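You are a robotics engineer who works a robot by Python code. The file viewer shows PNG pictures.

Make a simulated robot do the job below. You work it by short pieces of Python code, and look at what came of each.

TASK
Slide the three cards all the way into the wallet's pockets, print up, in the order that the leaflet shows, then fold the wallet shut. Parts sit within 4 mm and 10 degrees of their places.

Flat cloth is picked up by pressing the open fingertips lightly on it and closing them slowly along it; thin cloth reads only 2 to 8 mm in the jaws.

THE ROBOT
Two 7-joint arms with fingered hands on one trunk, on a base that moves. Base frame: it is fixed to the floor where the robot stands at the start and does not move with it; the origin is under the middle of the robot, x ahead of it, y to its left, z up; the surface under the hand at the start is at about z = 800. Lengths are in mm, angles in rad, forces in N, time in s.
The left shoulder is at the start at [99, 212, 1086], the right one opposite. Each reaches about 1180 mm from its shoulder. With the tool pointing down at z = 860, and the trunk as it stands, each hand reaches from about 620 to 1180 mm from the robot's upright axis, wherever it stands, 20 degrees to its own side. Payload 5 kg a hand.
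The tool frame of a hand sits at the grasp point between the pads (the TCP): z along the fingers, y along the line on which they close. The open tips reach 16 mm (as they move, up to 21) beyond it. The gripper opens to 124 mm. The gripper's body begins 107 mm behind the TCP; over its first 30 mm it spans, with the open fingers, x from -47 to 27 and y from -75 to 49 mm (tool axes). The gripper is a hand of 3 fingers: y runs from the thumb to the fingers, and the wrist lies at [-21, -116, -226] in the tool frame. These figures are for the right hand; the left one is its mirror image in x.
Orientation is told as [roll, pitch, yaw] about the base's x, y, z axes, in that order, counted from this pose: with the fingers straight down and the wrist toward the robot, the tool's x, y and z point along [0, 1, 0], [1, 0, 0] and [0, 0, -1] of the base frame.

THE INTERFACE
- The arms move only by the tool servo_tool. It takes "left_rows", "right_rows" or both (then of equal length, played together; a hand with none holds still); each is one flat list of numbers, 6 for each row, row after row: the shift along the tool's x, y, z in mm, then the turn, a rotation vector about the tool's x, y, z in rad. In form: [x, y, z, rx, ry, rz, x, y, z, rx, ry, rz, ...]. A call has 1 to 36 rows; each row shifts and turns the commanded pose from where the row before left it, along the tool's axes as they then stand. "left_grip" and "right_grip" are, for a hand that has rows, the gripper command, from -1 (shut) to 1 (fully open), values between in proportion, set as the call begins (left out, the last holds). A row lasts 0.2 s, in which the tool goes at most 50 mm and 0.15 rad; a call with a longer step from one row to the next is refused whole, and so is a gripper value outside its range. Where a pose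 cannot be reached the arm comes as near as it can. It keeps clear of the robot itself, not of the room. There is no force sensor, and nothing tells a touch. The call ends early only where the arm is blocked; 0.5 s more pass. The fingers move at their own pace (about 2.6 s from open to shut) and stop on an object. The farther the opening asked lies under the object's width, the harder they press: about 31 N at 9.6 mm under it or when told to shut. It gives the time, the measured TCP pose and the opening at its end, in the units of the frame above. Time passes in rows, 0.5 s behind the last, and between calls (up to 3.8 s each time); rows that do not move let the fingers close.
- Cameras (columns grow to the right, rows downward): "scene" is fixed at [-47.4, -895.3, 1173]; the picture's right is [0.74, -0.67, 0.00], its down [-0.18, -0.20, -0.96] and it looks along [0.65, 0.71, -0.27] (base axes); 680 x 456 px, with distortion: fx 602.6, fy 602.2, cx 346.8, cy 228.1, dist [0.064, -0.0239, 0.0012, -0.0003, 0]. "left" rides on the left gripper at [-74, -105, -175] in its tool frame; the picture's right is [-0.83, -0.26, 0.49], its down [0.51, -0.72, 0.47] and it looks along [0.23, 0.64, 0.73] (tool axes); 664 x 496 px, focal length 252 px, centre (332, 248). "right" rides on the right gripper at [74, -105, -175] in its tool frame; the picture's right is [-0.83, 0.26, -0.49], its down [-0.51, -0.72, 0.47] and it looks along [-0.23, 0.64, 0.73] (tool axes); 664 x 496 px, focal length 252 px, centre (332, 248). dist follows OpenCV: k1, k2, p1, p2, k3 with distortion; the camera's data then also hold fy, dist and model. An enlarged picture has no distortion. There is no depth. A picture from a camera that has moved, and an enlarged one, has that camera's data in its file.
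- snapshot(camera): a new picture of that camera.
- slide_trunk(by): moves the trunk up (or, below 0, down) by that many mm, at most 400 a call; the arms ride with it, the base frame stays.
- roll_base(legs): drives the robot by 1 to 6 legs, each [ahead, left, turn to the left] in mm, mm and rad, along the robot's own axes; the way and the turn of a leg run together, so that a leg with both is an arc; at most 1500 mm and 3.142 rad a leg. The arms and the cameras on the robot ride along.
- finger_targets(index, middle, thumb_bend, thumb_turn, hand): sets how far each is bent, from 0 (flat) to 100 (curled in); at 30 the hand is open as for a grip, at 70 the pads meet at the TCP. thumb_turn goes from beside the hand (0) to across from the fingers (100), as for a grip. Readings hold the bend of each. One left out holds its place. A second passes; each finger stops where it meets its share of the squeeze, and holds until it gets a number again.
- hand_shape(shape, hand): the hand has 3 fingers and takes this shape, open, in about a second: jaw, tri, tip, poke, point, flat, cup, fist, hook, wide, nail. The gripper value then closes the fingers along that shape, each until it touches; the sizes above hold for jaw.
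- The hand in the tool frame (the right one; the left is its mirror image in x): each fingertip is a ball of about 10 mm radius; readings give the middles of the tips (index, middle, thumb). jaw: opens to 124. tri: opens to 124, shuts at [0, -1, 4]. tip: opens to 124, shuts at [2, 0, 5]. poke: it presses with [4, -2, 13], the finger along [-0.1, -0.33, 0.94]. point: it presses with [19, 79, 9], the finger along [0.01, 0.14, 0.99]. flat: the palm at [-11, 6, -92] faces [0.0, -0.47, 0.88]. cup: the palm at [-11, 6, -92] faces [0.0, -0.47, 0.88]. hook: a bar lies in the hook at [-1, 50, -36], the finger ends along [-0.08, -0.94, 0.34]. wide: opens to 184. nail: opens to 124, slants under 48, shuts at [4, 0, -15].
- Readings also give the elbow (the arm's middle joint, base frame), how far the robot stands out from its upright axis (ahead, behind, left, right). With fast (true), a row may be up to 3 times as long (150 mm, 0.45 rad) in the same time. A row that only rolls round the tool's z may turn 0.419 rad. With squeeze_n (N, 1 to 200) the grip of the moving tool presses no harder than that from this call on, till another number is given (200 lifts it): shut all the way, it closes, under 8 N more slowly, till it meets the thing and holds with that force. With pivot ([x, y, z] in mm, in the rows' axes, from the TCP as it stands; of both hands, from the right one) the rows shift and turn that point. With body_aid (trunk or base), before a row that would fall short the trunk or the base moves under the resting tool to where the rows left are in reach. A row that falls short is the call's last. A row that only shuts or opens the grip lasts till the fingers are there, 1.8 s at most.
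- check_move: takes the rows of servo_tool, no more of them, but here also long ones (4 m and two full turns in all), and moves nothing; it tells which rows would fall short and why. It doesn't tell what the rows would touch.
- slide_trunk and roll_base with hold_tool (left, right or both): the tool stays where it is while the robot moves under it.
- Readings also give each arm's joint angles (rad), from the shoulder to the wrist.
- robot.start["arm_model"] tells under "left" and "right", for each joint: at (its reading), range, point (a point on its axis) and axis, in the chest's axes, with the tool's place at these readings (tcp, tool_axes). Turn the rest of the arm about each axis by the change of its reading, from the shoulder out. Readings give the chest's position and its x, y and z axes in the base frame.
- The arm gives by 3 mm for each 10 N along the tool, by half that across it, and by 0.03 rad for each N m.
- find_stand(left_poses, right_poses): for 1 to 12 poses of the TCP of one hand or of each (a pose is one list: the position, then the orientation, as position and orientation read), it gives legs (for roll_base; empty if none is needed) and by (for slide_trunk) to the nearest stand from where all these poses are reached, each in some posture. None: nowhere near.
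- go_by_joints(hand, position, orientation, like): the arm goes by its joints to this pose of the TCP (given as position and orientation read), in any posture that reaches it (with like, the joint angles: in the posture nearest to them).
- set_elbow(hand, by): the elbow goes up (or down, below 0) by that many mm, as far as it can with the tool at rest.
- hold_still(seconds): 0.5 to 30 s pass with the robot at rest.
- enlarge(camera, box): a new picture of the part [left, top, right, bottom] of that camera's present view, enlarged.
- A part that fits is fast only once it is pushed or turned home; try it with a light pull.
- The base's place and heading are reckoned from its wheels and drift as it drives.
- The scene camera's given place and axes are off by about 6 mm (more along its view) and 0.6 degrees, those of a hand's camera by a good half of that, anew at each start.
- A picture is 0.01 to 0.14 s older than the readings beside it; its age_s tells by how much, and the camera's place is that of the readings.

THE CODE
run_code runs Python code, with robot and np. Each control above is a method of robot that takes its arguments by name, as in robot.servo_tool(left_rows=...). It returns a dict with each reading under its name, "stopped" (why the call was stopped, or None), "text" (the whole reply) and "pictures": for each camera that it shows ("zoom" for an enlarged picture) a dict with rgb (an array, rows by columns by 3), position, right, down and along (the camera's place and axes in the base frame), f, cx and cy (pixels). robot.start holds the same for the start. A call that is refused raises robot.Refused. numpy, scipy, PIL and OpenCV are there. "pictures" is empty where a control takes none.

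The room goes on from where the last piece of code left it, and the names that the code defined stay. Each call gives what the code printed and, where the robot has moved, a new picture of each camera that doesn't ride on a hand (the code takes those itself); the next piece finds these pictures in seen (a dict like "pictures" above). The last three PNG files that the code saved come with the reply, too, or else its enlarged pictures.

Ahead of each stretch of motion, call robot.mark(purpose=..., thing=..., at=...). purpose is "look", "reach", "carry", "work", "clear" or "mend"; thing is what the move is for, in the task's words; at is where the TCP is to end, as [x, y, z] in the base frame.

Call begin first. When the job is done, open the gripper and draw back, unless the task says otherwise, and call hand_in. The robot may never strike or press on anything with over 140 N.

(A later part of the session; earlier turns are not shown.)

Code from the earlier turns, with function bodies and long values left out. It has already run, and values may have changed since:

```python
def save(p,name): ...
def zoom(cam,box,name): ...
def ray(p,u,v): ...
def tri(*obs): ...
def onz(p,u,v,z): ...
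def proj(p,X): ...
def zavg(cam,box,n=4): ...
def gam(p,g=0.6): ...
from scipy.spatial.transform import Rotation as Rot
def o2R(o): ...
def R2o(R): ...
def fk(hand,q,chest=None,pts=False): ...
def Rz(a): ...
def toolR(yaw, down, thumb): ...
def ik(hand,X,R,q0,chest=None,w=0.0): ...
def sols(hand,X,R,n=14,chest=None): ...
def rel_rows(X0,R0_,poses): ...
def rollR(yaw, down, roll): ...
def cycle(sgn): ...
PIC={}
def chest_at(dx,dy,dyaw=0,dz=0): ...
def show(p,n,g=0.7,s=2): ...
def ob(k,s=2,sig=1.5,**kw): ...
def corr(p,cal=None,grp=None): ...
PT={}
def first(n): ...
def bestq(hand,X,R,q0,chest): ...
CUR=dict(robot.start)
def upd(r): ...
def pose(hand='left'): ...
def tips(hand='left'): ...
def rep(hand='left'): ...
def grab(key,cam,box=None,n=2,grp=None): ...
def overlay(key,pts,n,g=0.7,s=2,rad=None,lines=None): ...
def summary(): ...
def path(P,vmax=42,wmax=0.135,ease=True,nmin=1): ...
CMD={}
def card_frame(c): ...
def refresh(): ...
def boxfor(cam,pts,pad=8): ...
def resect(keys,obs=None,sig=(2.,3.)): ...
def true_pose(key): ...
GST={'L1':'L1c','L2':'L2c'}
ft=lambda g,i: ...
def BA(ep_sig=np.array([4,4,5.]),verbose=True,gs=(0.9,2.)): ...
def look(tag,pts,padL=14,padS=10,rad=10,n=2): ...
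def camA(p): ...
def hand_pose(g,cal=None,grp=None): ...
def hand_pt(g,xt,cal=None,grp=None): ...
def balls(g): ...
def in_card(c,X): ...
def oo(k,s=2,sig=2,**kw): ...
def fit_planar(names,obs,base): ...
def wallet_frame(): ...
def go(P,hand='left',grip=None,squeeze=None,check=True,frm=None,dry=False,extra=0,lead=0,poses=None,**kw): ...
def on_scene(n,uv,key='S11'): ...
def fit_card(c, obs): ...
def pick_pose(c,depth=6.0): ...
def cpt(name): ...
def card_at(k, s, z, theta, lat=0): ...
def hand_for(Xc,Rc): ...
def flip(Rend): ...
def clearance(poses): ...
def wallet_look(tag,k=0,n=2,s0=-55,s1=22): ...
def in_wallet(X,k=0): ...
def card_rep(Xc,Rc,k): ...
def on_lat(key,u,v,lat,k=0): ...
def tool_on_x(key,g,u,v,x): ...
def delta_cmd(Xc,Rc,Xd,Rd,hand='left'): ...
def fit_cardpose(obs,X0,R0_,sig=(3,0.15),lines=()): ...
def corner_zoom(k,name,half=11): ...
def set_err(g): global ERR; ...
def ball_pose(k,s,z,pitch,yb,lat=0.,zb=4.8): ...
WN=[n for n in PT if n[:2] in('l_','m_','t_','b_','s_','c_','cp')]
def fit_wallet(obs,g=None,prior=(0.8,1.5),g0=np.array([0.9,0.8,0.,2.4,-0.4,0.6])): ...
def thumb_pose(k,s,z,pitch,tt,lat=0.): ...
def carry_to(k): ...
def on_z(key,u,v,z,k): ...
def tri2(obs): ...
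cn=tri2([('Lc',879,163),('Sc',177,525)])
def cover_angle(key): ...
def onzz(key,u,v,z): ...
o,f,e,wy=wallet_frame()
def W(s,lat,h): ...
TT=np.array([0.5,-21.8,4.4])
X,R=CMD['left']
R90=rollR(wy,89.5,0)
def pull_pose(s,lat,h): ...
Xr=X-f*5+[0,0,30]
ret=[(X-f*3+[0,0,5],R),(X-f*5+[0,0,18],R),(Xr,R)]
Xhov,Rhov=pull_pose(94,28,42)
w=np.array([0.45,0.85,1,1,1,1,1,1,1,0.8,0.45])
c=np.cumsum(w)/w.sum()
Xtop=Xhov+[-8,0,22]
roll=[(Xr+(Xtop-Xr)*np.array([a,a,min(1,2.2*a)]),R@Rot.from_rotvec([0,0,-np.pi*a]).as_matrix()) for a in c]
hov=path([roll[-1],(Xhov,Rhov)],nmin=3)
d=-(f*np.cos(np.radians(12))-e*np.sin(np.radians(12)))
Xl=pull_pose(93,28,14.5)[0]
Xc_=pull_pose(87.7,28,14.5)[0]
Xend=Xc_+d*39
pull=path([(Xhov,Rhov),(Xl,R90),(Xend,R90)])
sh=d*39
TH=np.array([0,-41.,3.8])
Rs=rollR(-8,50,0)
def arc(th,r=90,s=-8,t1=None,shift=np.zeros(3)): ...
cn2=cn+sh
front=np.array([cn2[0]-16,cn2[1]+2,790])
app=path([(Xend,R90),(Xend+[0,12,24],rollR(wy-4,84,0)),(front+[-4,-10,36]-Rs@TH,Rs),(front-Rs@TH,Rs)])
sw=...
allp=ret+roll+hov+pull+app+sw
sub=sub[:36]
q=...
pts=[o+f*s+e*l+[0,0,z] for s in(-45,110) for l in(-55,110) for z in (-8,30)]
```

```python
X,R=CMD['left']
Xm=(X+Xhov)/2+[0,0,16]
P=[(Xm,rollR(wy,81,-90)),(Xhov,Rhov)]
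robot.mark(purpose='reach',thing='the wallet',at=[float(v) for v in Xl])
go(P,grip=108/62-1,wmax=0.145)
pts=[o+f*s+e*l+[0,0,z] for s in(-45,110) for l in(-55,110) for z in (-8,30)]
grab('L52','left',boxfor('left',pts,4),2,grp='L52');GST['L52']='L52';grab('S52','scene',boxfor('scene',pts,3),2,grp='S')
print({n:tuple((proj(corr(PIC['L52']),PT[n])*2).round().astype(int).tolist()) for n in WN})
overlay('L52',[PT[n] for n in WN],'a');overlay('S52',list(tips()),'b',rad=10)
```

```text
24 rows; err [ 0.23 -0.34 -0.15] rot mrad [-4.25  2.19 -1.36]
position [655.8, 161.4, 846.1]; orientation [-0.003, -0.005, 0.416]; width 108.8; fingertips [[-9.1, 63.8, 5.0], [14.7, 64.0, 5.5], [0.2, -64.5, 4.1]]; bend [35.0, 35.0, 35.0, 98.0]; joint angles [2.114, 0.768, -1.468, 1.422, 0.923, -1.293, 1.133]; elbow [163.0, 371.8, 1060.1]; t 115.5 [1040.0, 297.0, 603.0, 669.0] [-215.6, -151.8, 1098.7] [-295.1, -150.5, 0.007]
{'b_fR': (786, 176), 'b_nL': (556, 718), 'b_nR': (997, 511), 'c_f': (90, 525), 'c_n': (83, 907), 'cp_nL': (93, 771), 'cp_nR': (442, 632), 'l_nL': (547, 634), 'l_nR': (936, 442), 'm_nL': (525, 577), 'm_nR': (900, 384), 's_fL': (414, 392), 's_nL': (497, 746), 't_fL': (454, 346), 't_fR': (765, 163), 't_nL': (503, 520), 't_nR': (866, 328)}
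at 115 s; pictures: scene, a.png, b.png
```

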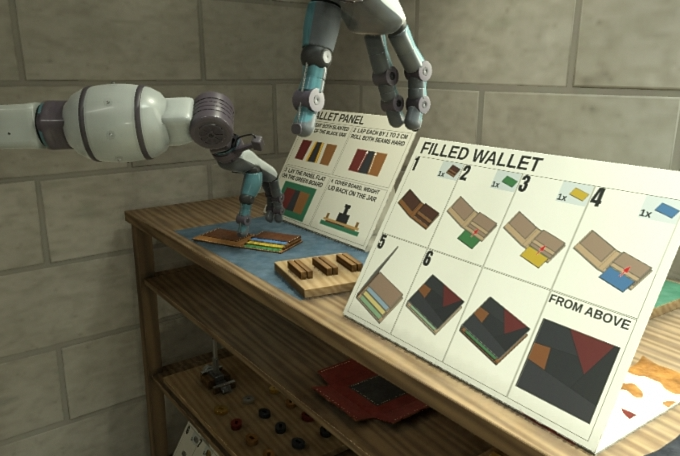

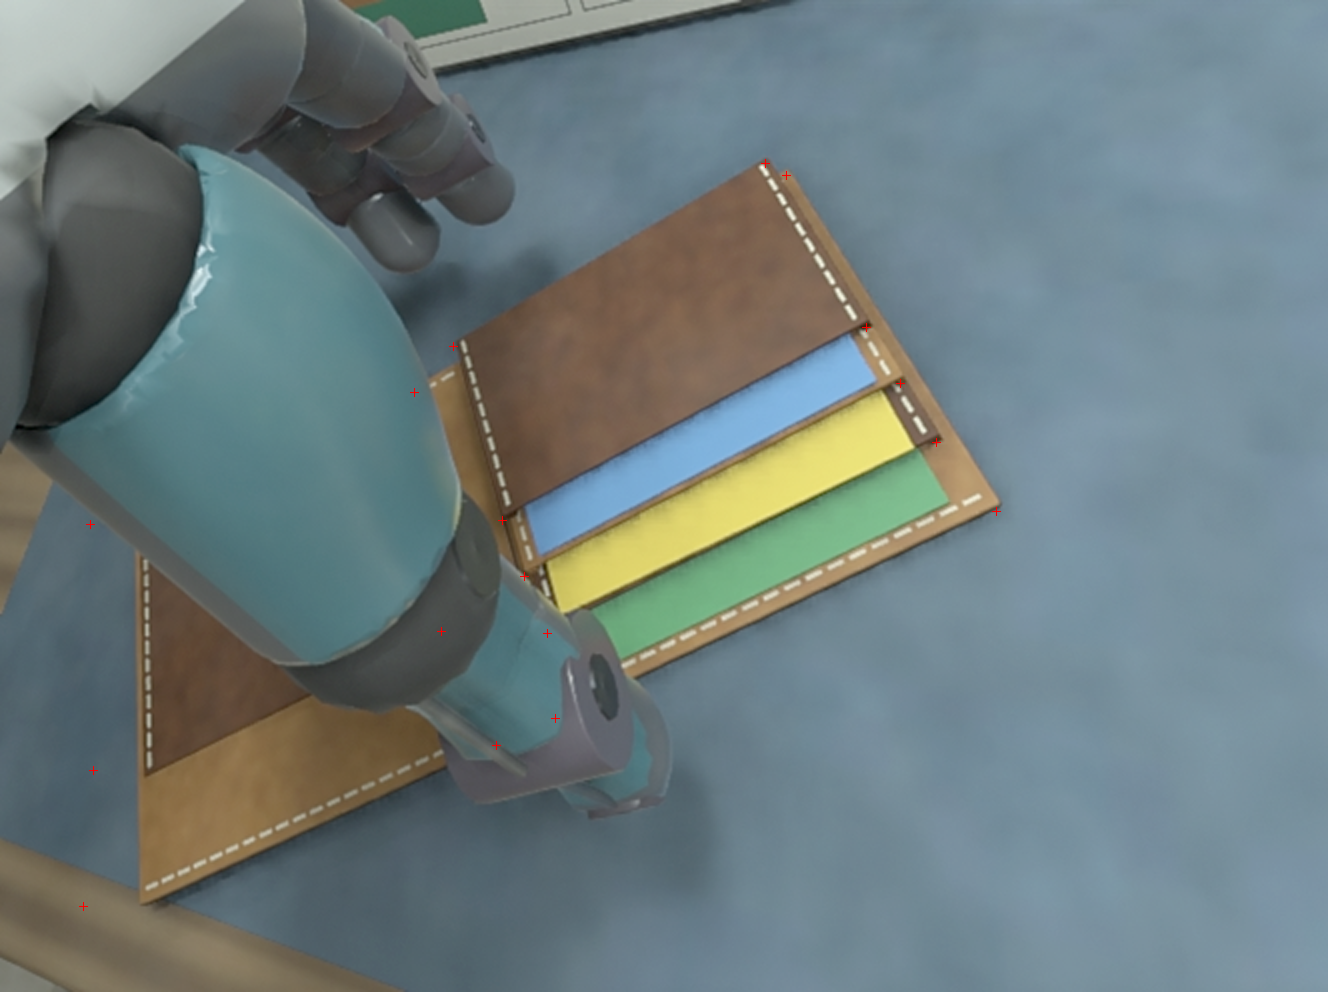

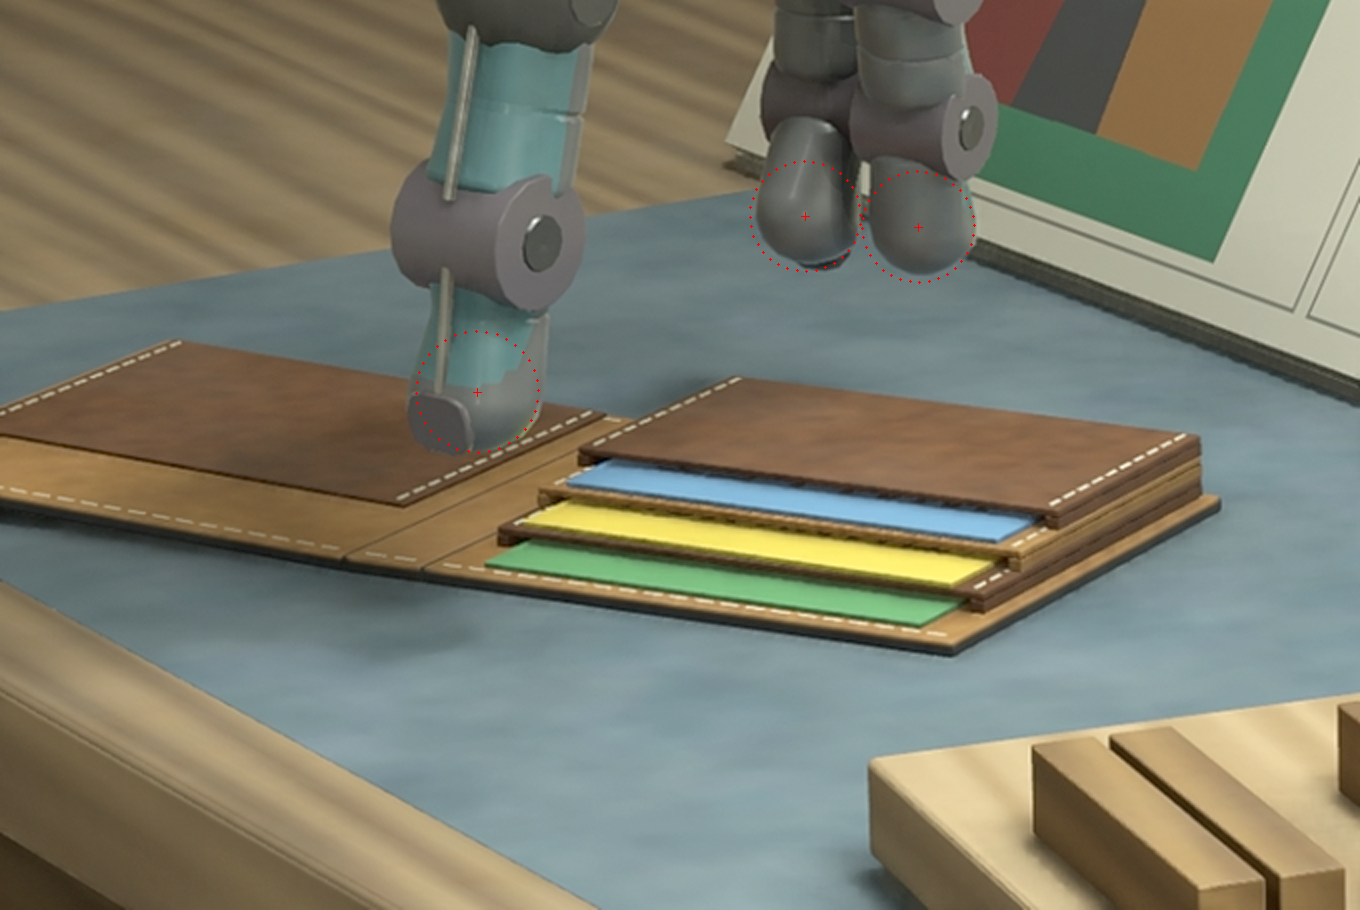

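```python
resect(None,oo('L52',b_nR=(1001,504),l_nR=(941,437),m_nR=(905,378),t_nR=(871,323),t_fR=(768,158),t_fL=(456,342),t_nL=(505,514),m_nL=(527,571)))
set_err('L52')
B=np.array([hand_pt('L52',ft('L52',i)) for i in range(3)]);print('balls',in_wallet(B,0),B[:,2]-799.8)
def pull_pose(s,lat,h): return W(s,lat,h)-R90@np.array([0,63.9,5.2])-ERR[0],ERR[1].T@R90
Xl,Rl=pull_pose(92.5,29,15);Xc_=pull_pose(87.7,29,14.5)[0]
ps=[pull_pose(93.8,28.5,35),pull_pose(93.3,29,23),(Xl,Rl),pull_pose(89,29,14.5)]+[(Xc_+d*a,Rl) for a in (3,10,18,26,33,38,40)]
robot.mark(purpose='work',thing='the wallet',at=[float(v) for v in ps[-1][0]])
go(None,poses=ps)
o2=o+d*40
pts=[o2+f*s+e*l+[0,0,z] for s in(-45,100) for l in(-55,190) for z in (-8,20)]
grab('L53','left',boxfor('left',pts,4),2,grp='L53');GST['L53']='L53';grab('S53','scene',boxfor('scene',pts,3),2,grp='S')
show(PIC['L53'],'a');show(PIC['S53'],'b')
```

```text
resect [-0.89  1.   -0.54 -0.29  0.25  0.83] res 0.6313408265779117
err [ 0.13 -1.59 -0.43] [-5.19  3.09 -1.87]
balls [[ 94.03  17.26  38.84]
 [ 94.28  41.06  38.26]
 [-34.25  26.8   39.22]] [41.29 40.71 41.67]
11 rows; err [-0.7  -0.95  1.43] rot mrad [-0.71  0.4   2.82]
position [608.8, 152.2, 820.8]; orientation [0.003, -0.013, 0.422]; width 108.9; fingertips [[-9.1, 63.8, 5.0], [14.7, 64.0, 5.5], [0.2, -64.5, 4.1]]; bend [35.0, 35.0, 35.0, 98.0]; joint angles [2.075, 0.838, -1.48, 1.588, 0.867, -1.325, 1.243]; elbow [142.7, 396.3, 1048.4]; t 118.0 [993.0, 297.0, 627.0, 669.0] [-215.6, -151.7, 1098.9] [-295.1, -150.5, 0.007]
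at 118 s; pictures: scene, a.png, b.png
```

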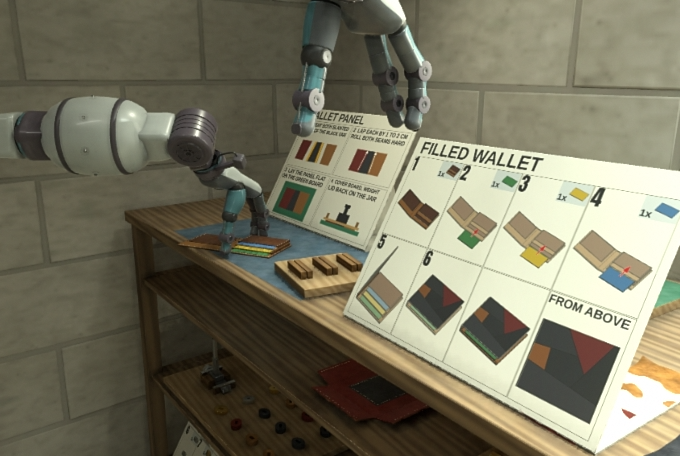

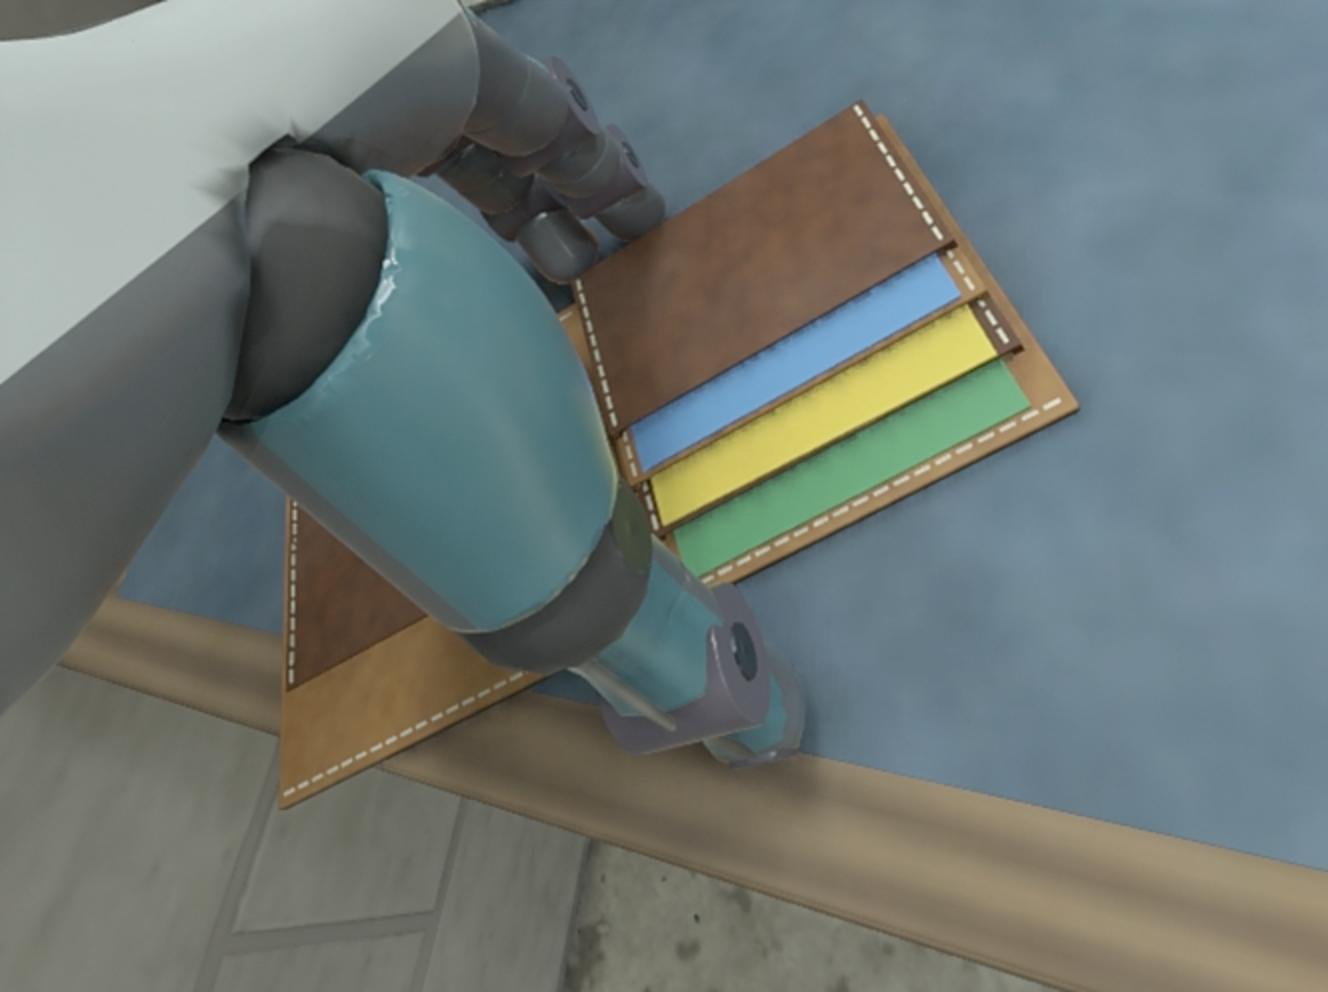

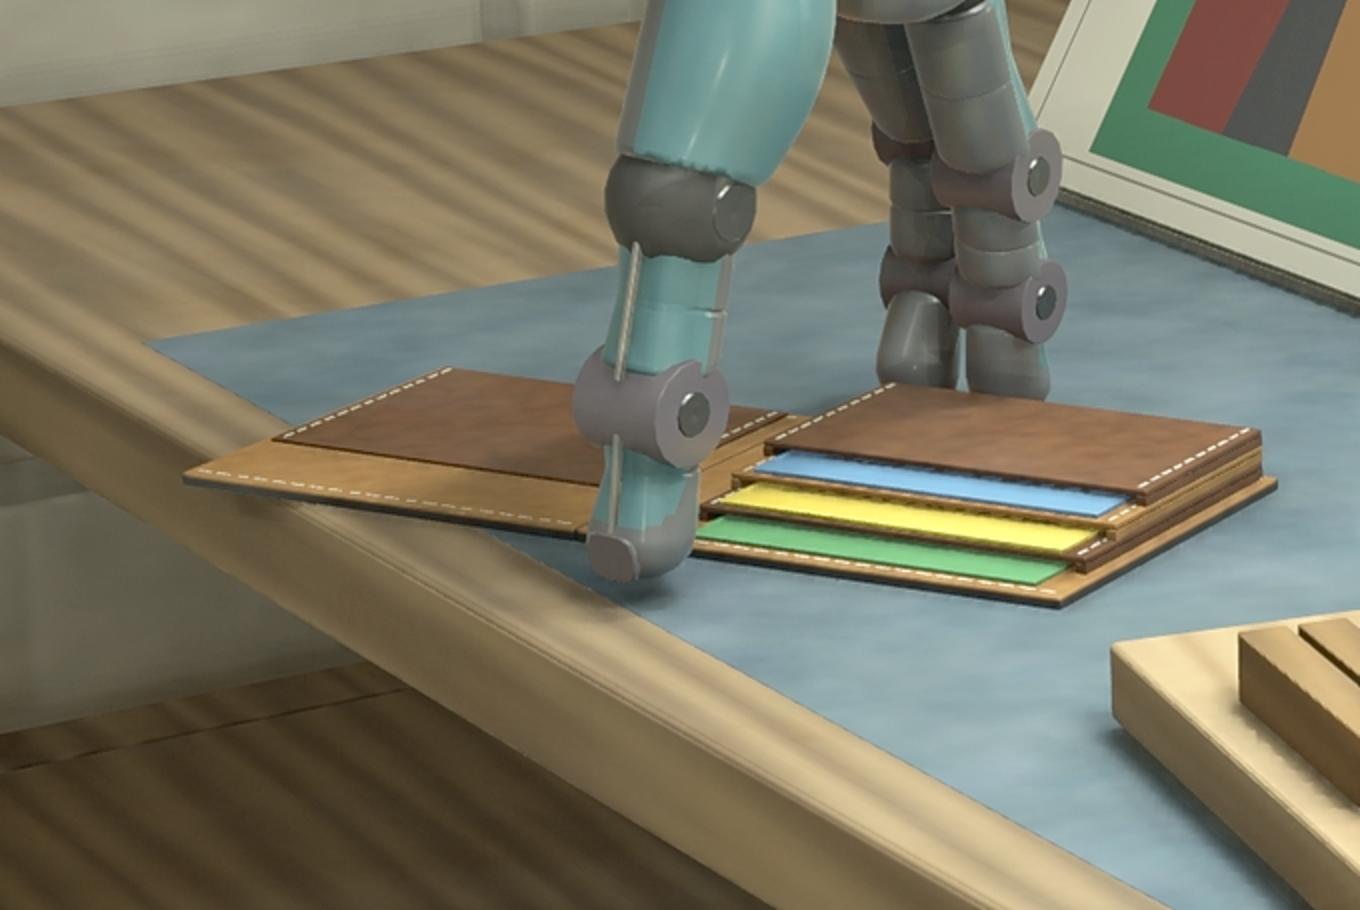

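```python
obs=oo('L53',b_nR=(1079,406),l_nR=(1022,346),m_nR=(989,291),t_nR=(956,242),t_fR=(863,99),t_nL=(617,429),m_nL=(638,480),l_nL=(661,533))+oo('S53',b_nR=(1060,596),l_nR=(1086,558),m_nR=(1118,525),t_nR=(1146,492),t_fR=(1261,430),t_fL=(890,383),t_nL=(764,445),m_nL=(733,475),l_nL=(701,507),b_fR=(1278,478))
fit_wallet(obs,'L53',g0=np.zeros(6),prior=(1.2,2.))
set_err('L53')
o,f,e,wy=wallet_frame();print(o,wy)
cn=tri2([('L53',280,807),('S53',183,475)]);print('corner',cn,in_wallet(cn,0))
TE=np.array([onzz('L53',*uv,799) for uv in [(100,676),(400,778),(700,877),(1000,975)]]);print(TE)
TS=np.array([onzz('S53',*uv,797.5) for uv in [(0,332),(300,497),(700,707),(1000,868)]]);print(TS)
pl=np.polyfit(TE[:,1],TE[:,0],1);print(pl,'edge x at corner',np.polyval(pl,cn[1]))
def line_ov(key,n,z):
    overlay(key,[cn],n,lines=[(np.array([np.polyval(pl,y0),y0,z]),np.array([np.polyval(pl,y1),y1,z])) for y0,y1 in [(60,330)]])
line_ov('S53','a',799.8)
```

```text
wallet shift [-20.53  -2.68   6.72] cam [-0.21 -0.09  1.73 -0.37 -0.02  1.93] res 2.3876465519642807
err [-1.28 -0.49  2.68] [-1.33 -2.37  5.57]
[602.88 115.01 806.07] 24.657872989950548
corner [515.14 266.29 803.25] [[-16.63 174.09   1.  ]]
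[[538.27 381.94 799.  ]
 [524.77 231.92 799.  ]
 [517.33 143.85 799.  ]
 [512.55  85.75 799.  ]]
[[546.88 421.97 797.5 ]
 [534.59 247.33 797.5 ]
 [524.62  64.78 797.5 ]
 [517.38 -50.12 797.5 ]]
[  0.09 504.89] edge x at corner 528.0519888062756
at 118 s; pictures: a.png
```

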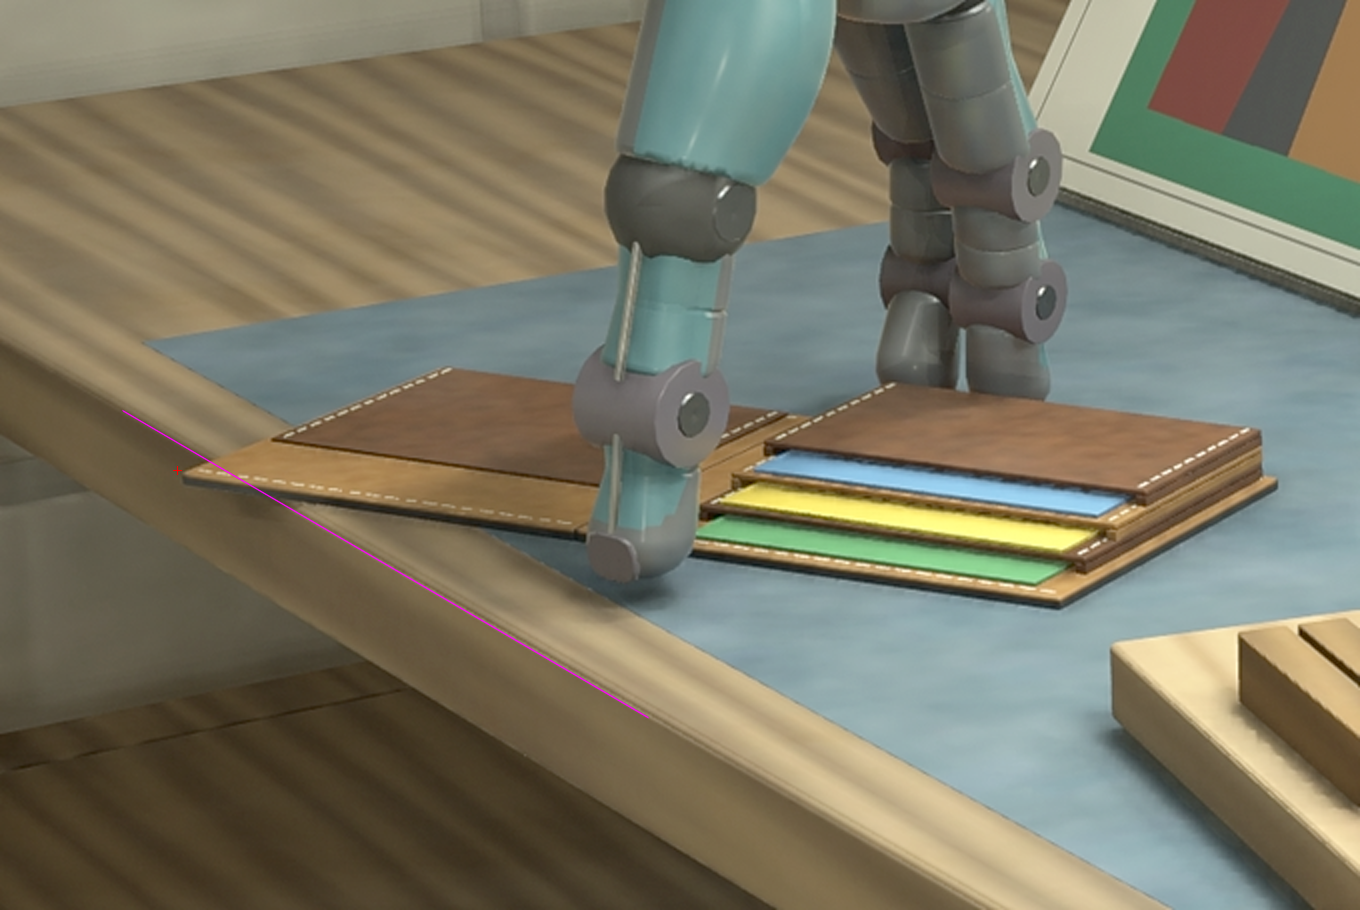

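```python
X,R=CMD['left']
cn=W(-15.8,172.7,4.5);print(cn)
TH=np.array([0,-30.5,3.7]);Rs=rollR(-3,38,0)
lift=[(X+f*2+[0,0,7],R),(X+f*2+e*3+[0,0,22],R)]
front=np.array([497.,263,791])
X1=lift[-1][0]
P=[(np.array([533,185,848.])-rollR(14,68,0)@TH,rollR(14,68,0)),(np.array([499,252,822.])-rollR(0,44,0)@TH,rollR(0,44,0)),(front-Rs@TH,Rs)]
app=path([(X1,R)]+P,vmax=36)
for Xq,Rq in app: print((Xq+Rq@TH).round(),(Xq+Rq@np.array([0,30,5])).round())
sw=path([(front-Rs@TH,Rs)]+[(arc(t,s=s)-Rs@TH,Rs) for t,s in [(15,-12),(35,-8),(55,-6),(75,20),(95,22),(120,22),(150,22),(178,22)]],vmax=22)
print(len(app),len(sw),robot.check_move(left_rows=rel_rows(X,R,(lift+app+sw)[:36]))['text'])
q=np.array(CUR['left_joint angles'])
for i,p in enumerate(lift+app+sw):
    q,res=ik('left',*p,q,chest=CUR,w=0.02)
    if i%2==0: print(i,p[0].round(),q.round(2),round(res,3),fk('left',q,CUR,True)[2][3].round())
```

```text
[516.47 265.37 804.3 ]
[575. 148. 840.] [631. 172. 842.]
[562. 157. 845.] [619. 178. 853.]
[548. 169. 849.] [604. 187. 863.]
[535. 183. 848.] [590. 197. 869.]
[524. 198. 845.] [577. 209. 871.]
[514. 216. 840.] [564. 223. 872.]
[505. 234. 833.] [553. 238. 870.]
[500. 250. 823.] [543. 251. 865.]
[497. 259. 804.] [537. 258. 850.]
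[497. 263. 791.] [535. 261. 838.]
10 16 every row is in reach
left fingertips at the last pose, as now bent (base frame): [[697.0, 79.0, 905.0], [698.0, 103.0, 905.0], [617.0, 91.0, 804.0]]
0 [611. 154. 826.] [ 2.08  0.84 -1.48  1.58  0.88 -1.33  1.23] 0.0 [ 142.  393. 1050.]
2 [603. 160. 846.] [ 2.1   0.87 -1.47  1.64  0.85 -1.32  1.23] 0.0 [ 130.  406. 1056.]
4 [575. 178. 860.] [ 2.07  1.01 -1.48  1.84  0.65 -1.22  1.29] 0.0 [  80.  448. 1052.]
6 [549. 203. 862.] [ 1.99  1.16 -1.49  1.99  0.37 -1.04  1.38] 0.0 [  17.  485. 1043.]
8 [526. 236. 855.] [ 1.87  1.3  -1.48  2.04 -0.01 -0.8   1.58] 0.0 [ -49.  512. 1036.]
10 [514. 259. 830.] [ 1.7   1.36 -1.46  2.   -0.56 -0.67  1.99] 0.0 [ -83.  521. 1025.]
12 [521. 260. 821.] [ 1.67  1.34 -1.45  1.96 -0.69 -0.66  2.09] 0.0 [ -79.  519. 1018.]
14 [544. 252. 849.] [ 1.73  1.31 -1.45  1.94 -0.58 -0.64  2.  ] 0.0 [ -62.  514. 1019.]
16 [555. 236. 887.] [ 1.8   1.3  -1.45  1.97 -0.44 -0.64  1.88] 0.0 [ -52.  512. 1028.]
18 [586. 220. 908.] [ 1.86  1.23 -1.45  1.92 -0.35 -0.64  1.8 ] 0.0 [ -22.  501. 1028.]
20 [609. 187. 919.] [ 1.9   1.16 -1.46  1.89 -0.28 -0.68  1.74] 0.0 [  11.  486. 1025.]
22 [627. 148. 919.] [ 1.91  1.08 -1.47  1.87 -0.26 -0.73  1.71] 0.0 [  44.  467. 1018.]
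24 [643. 114. 897.] [ 1.89  1.   -1.47  1.83 -0.3  -0.77  1.72] 0.0 [  72.  446. 1003.]
26 [652.  94. 866.] [ 1.85  0.95 -1.48  1.79 -0.36 -0.79  1.75] 0.0 [ 88. 429. 984.]
at 118 s; pictures: scene
```

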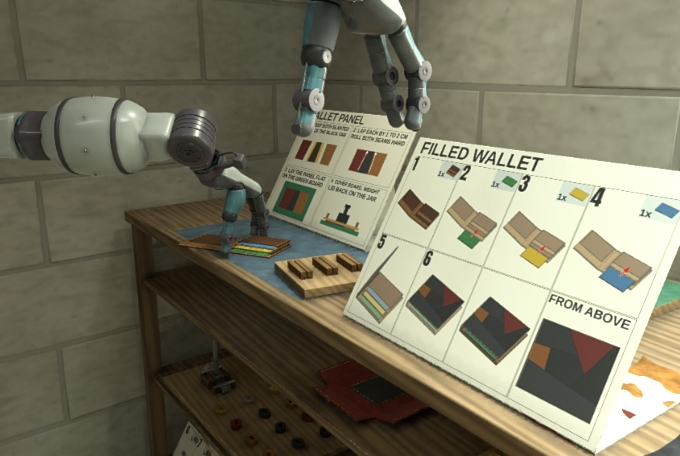

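```python
for uv in [(1190,305),(1172,235),(1152,165),(1146,120),(1135,60),(1125,5)]: print(uv,onzz('Lfull',*uv,0).round())
print(robot.start['stands out'],robot.start['left_elbow'],robot.start['robot x, y, heading'])
grab('Lfull2','left',grp='L53');show(PIC['Lfull2'],'a');grab('Rfull2','right');show(PIC['Rfull2'],'b')
```

```text
(1190, 305) [139. 735.  -0.]
(1172, 235) [  2. 743.   0.]
(1152, 165) [-148.  750.   -0.]
(1146, 120) [-246.  763.    0.]
(1135, 60) [-387.  778.    0.]
(1125, 5) [-525.  793.    0.]
[795.0, 297.0, 629.0, 676.0] [437.5, 535.8, 973.6] [-0.1, -2.6, -0.001]
at 118 s; pictures: a.png, b.png
```

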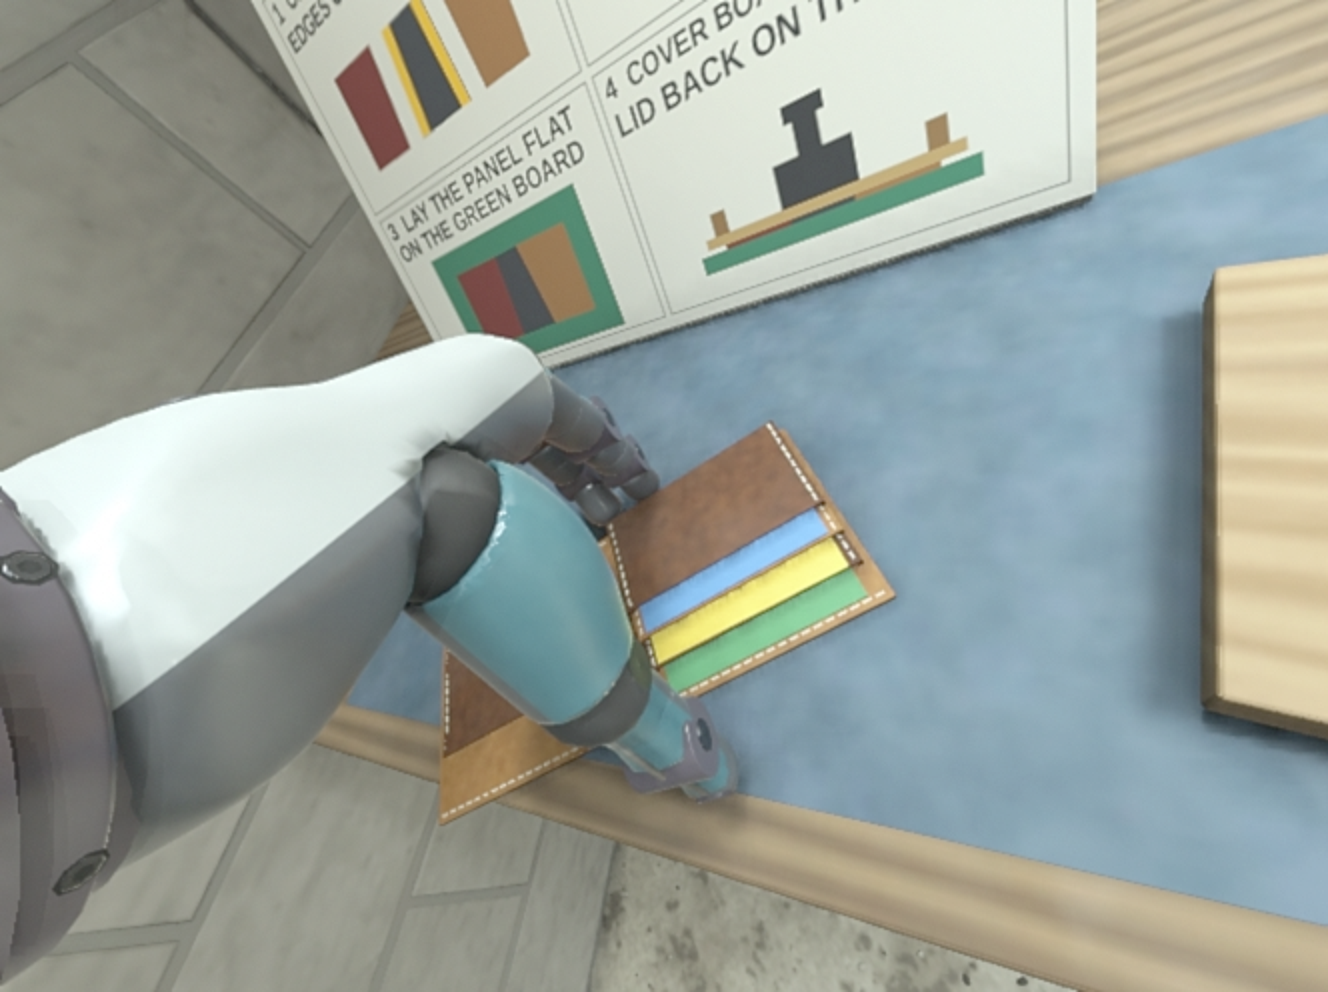

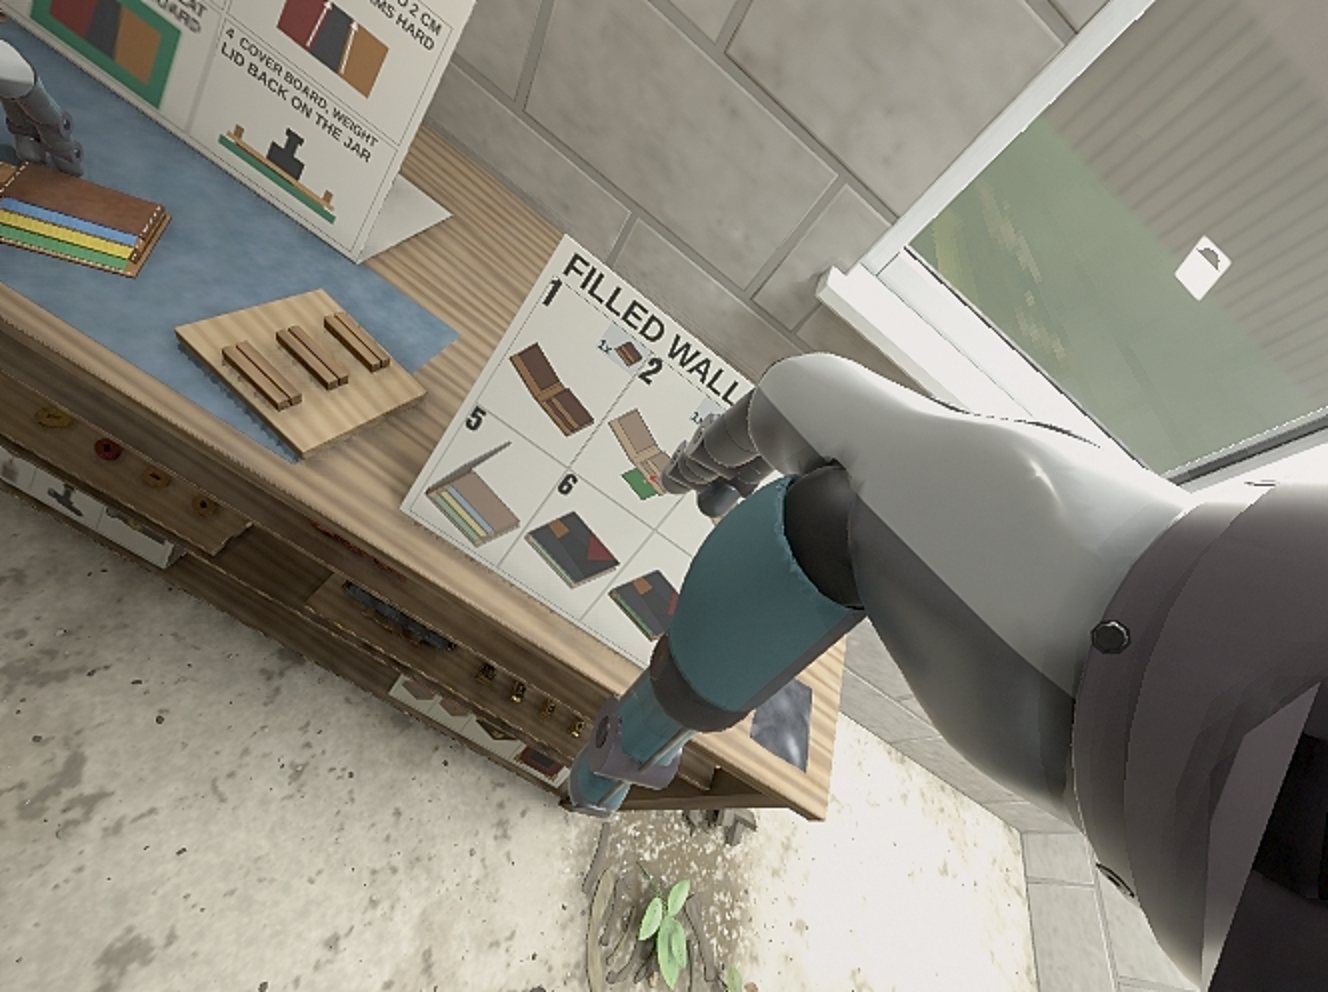

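```python
robot.mark(purpose='reach',thing="the wallet's cover",at=[float(v) for v in app[-1][0]])
go(None,poses=lift)
go(None,poses=app,grip=40/62-1)
T=tips();print(T)
pts=[cn+d_ for d_ in ([-40,-30,-30],[-40,30,-30],[60,-90,0],[60,40,20],[0,0,45])]
grab('L54','left',boxfor('left',pts,4),2,grp='L54');GST['L54']='L54';grab('S54','scene',boxfor('scene',pts,3),3,grp='S')
overlay('L54',[T[2]],'a',rad=10);overlay('S54',[T[2]],'b',rad=10)
grab('L54f','left',grp='L54');overlay('L54f',[PT[n] for n in WN if n[0]!='c']+[cn],'c')
print({n:tuple((proj(corr(PIC['L54f']),PT[n])*2).round().astype(int).tolist()) for n in WN})
```

```text
2 rows; err [ 0.43 -1.31  0.23] rot mrad [-0.71  0.4   2.82]
position [610.5, 155.4, 841.6]; orientation [0.003, -0.013, 0.422]; width 108.9; fingertips [[-9.1, 63.8, 5.0], [14.7, 64.0, 5.5], [0.2, -64.5, 4.1]]; bend [35.0, 35.0, 35.0, 98.0]; joint angles [2.114, 0.843, -1.489, 1.587, 0.899, -1.337, 1.225]; elbow [139.7, 393.0, 1059.1]; t 119.0 [994.0, 297.0, 629.0, 669.0] [-214.4, -152.2, 1097.9] [-295.2, -150.5, 0.007]
10 rows; err [-0.54 -2.77  0.29] rot mrad [0.8  3.53 2.15]
position [512.3, 259.4, 817.6]; orientation [0.001, -0.904, -0.051]; width 40.4; fingertips [[-7.9, 28.9, 5.3], [14.7, 30.1, 4.7], [-0.3, -31.1, 2.8]]; bend [57.0, 57.0, 57.0, 100.0]; joint angles [1.627, 1.353, -1.422, 1.979, -0.688, -0.67, 2.082]; elbow [-84.4, 520.4, 1015.8]; t 121.3 [852.0, 297.0, 753.0, 669.0] [-214.8, -151.5, 1099.4] [-295.1, -150.5, 0.007]
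[[533.91 250.39 837.03]
 [535.32 272.95 838.36]
 [495.27 259.97 791.43]]
{'b_fR': (901, 448), 'b_nL': (872, 496), 'b_nR': (1016, 401), 'c_f': (621, 582), 'c_n': (643, 581), 'cp_nL': (639, 577), 'cp_nR': (808, 520), 'l_nL': (858, 490), 'l_nR': (984, 408), 'm_nL': (841, 488), 'm_nR': (963, 410), 's_fL': (770, 532), 's_nL': (848, 512), 't_fL': (787, 500), 't_fR': (891, 435), 't_nL': (826, 486), 't_nR': (944, 411)}
at 121 s; pictures: scene, a.png, b.png, c.png
```

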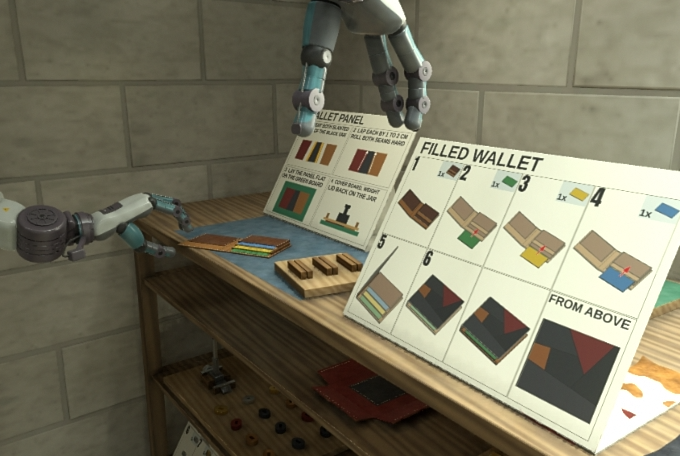

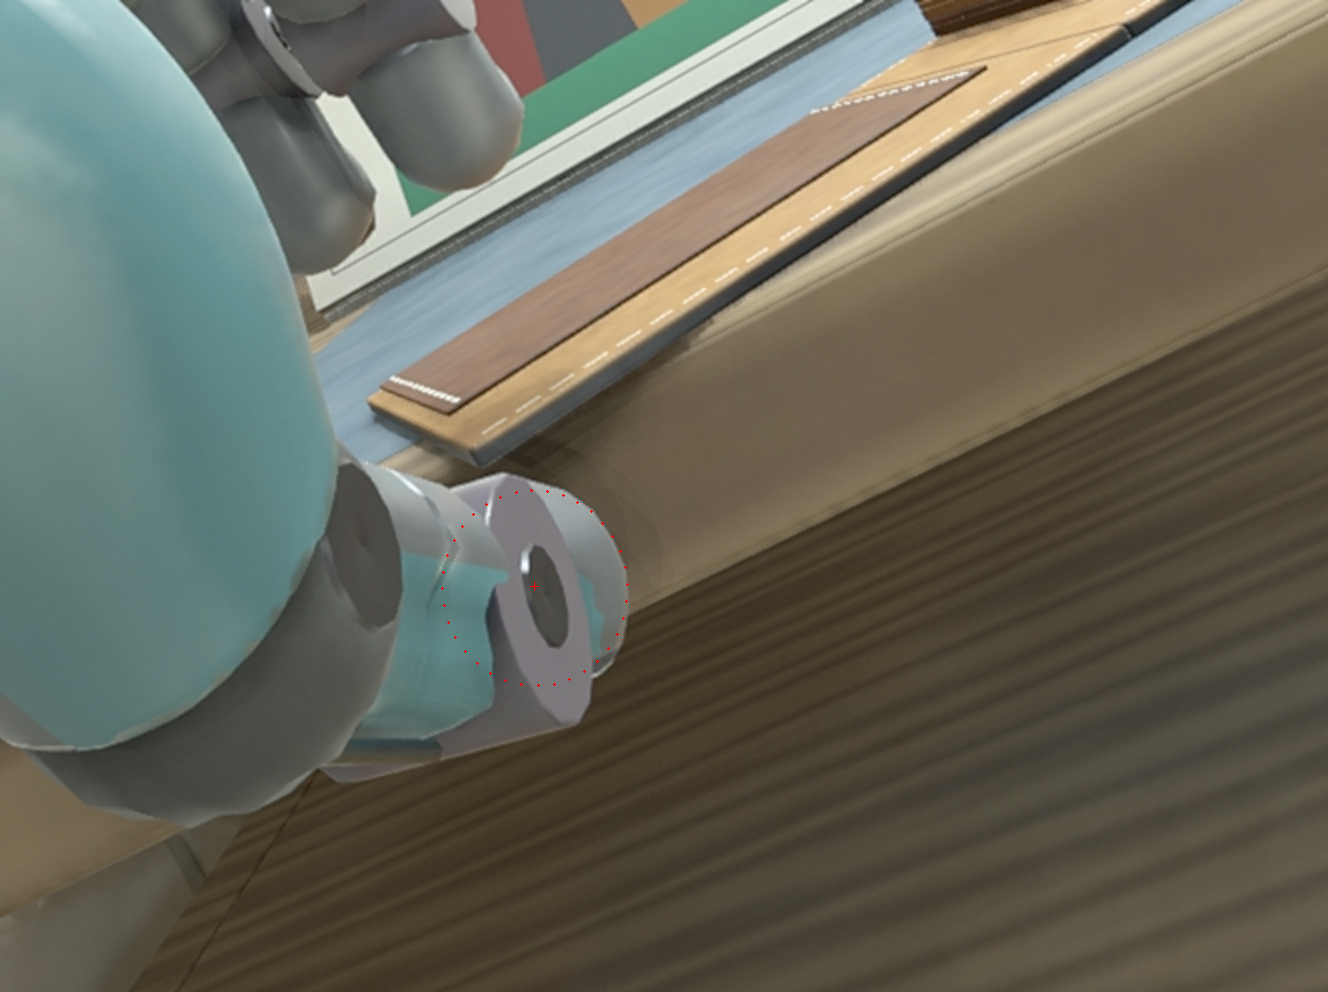

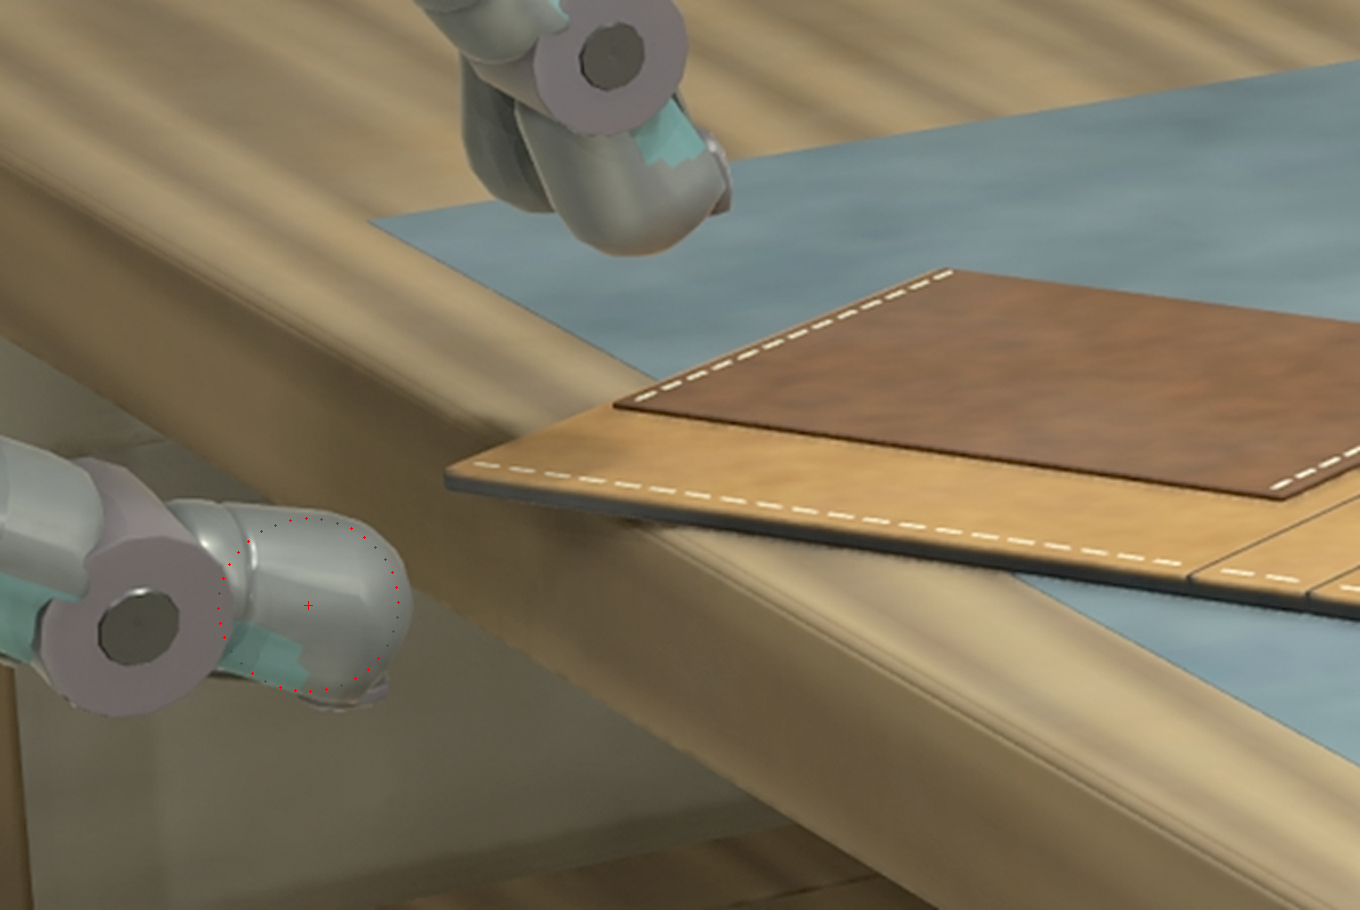

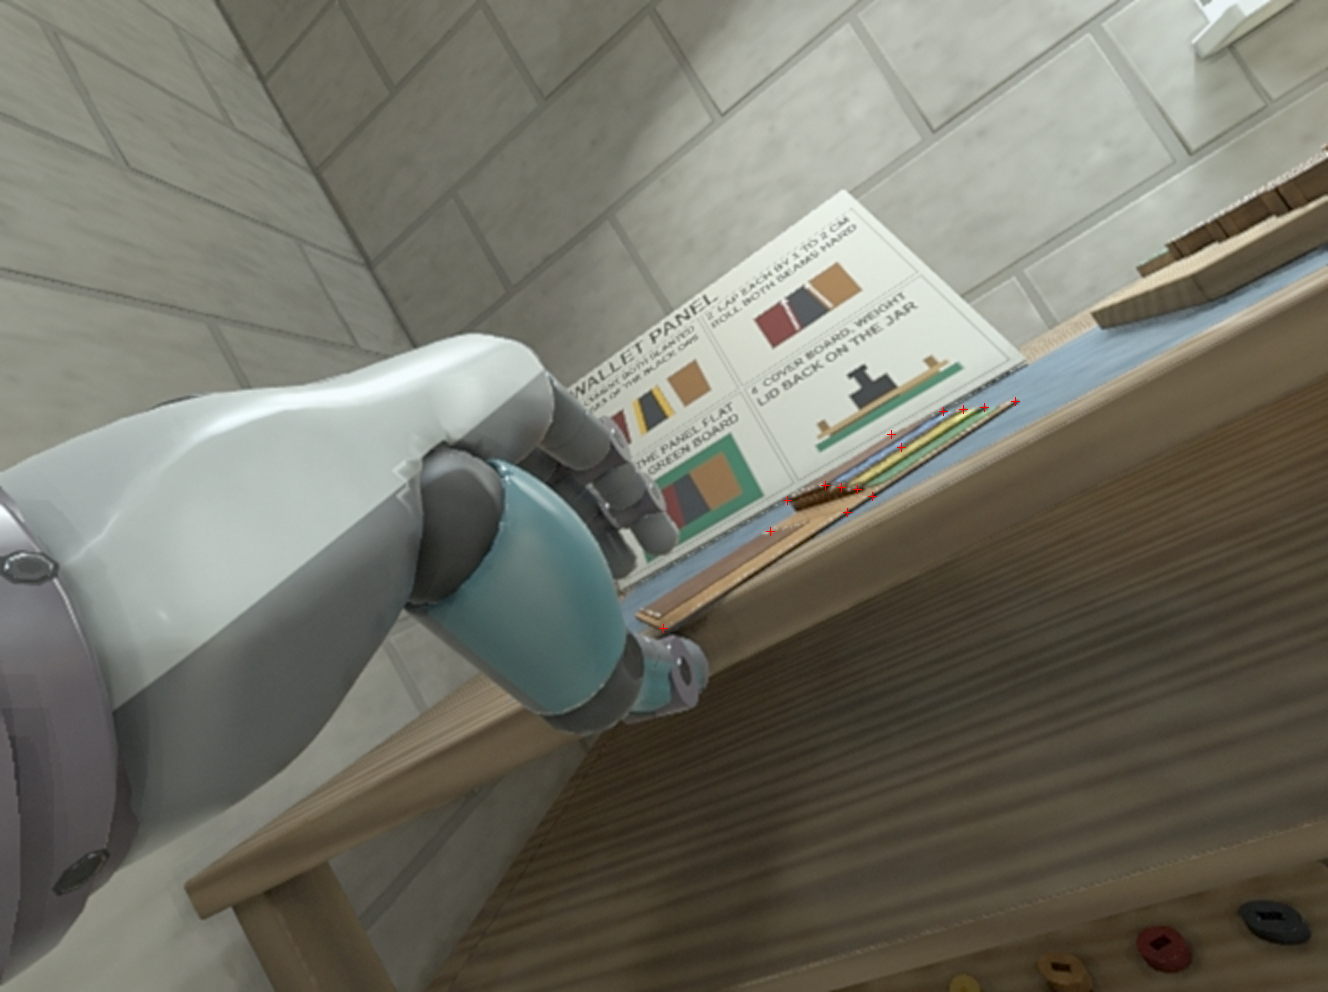

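```python
cn3=tri2([('L54',474,450),('S54',445,471)]);print('corner',cn3)
X,R=CMD['left'];T0=tips()[2]+[0.7,0,0]
offs=X-T0
def thp(P): return (np.array(P)+offs,R)
way=[[505,261,790],[512.5,261.5,790.3],[514.8,261.5,796.5],[516.3,260.3,805]]+[arc(t,s=s) for t,s in [(15,-15),(22,-11),(30,-8),(39,-7),(46,-7),(50,-7)]]
print(np.round(way,1))
robot.mark(purpose='work',thing="the wallet's cover",at=[float(v) for v in thp(arc(178,s=22))[0]])
go(None,poses=[thp(p) for p in way])
def fold_look(tag):
    pts=[W(s,l,h) for s in(-30,90) for l in(-70,150) for h in (0,110)]
    grab('L'+tag,'left',boxfor('left',pts,4),2,grp='L'+tag);GST['L'+tag]='L'+tag;grab('S'+tag,'scene',boxfor('scene',pts,3),3,grp='S')
    ns=['b_fR','b_nL','b_nR','t_fR','t_nR','t_fL','s_nL']
    overlay('L'+tag,[PT[n] for n in ns],'a');overlay('S'+tag,[PT[n] for n in ns],'b')
fold_look('55')
```

```text
corner [515.56 264.6  803.16]
[[505.  261.  790. ]
 [512.5 261.5 790.3]
 [514.8 261.5 796.5]
 [516.3 260.3 805. ]
 [522.9 253.2 813.5]
 [527.5 252.9 824.3]
 [531.9 250.4 836.3]
 [535.5 244.9 849. ]
 [538.2 239.1 858. ]
 [539.9 235.3 862.8]]
10 rows; err [ 0.29 -2.23 -0.76] rot mrad [-1.    4.63  2.79]
position [557.1, 235.3, 887.9]; orientation [-0.002, -0.903, -0.048]; width 40.7; fingertips [[-7.9, 30.2, 5.3], [14.7, 30.1, 4.7], [0.1, -30.7, 4.3]]; bend [57.0, 57.0, 57.0, 100.0]; joint angles [1.806, 1.293, -1.445, 1.962, -0.421, -0.642, 1.864]; elbow [-47.8, 512.3, 1029.1]; t 123.7 [898.0, 297.0, 745.0, 669.0] [-215.0, -151.7, 1099.8] [-295.1, -150.5, 0.007]
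at 124 s; pictures: scene, a.png, b.png
```

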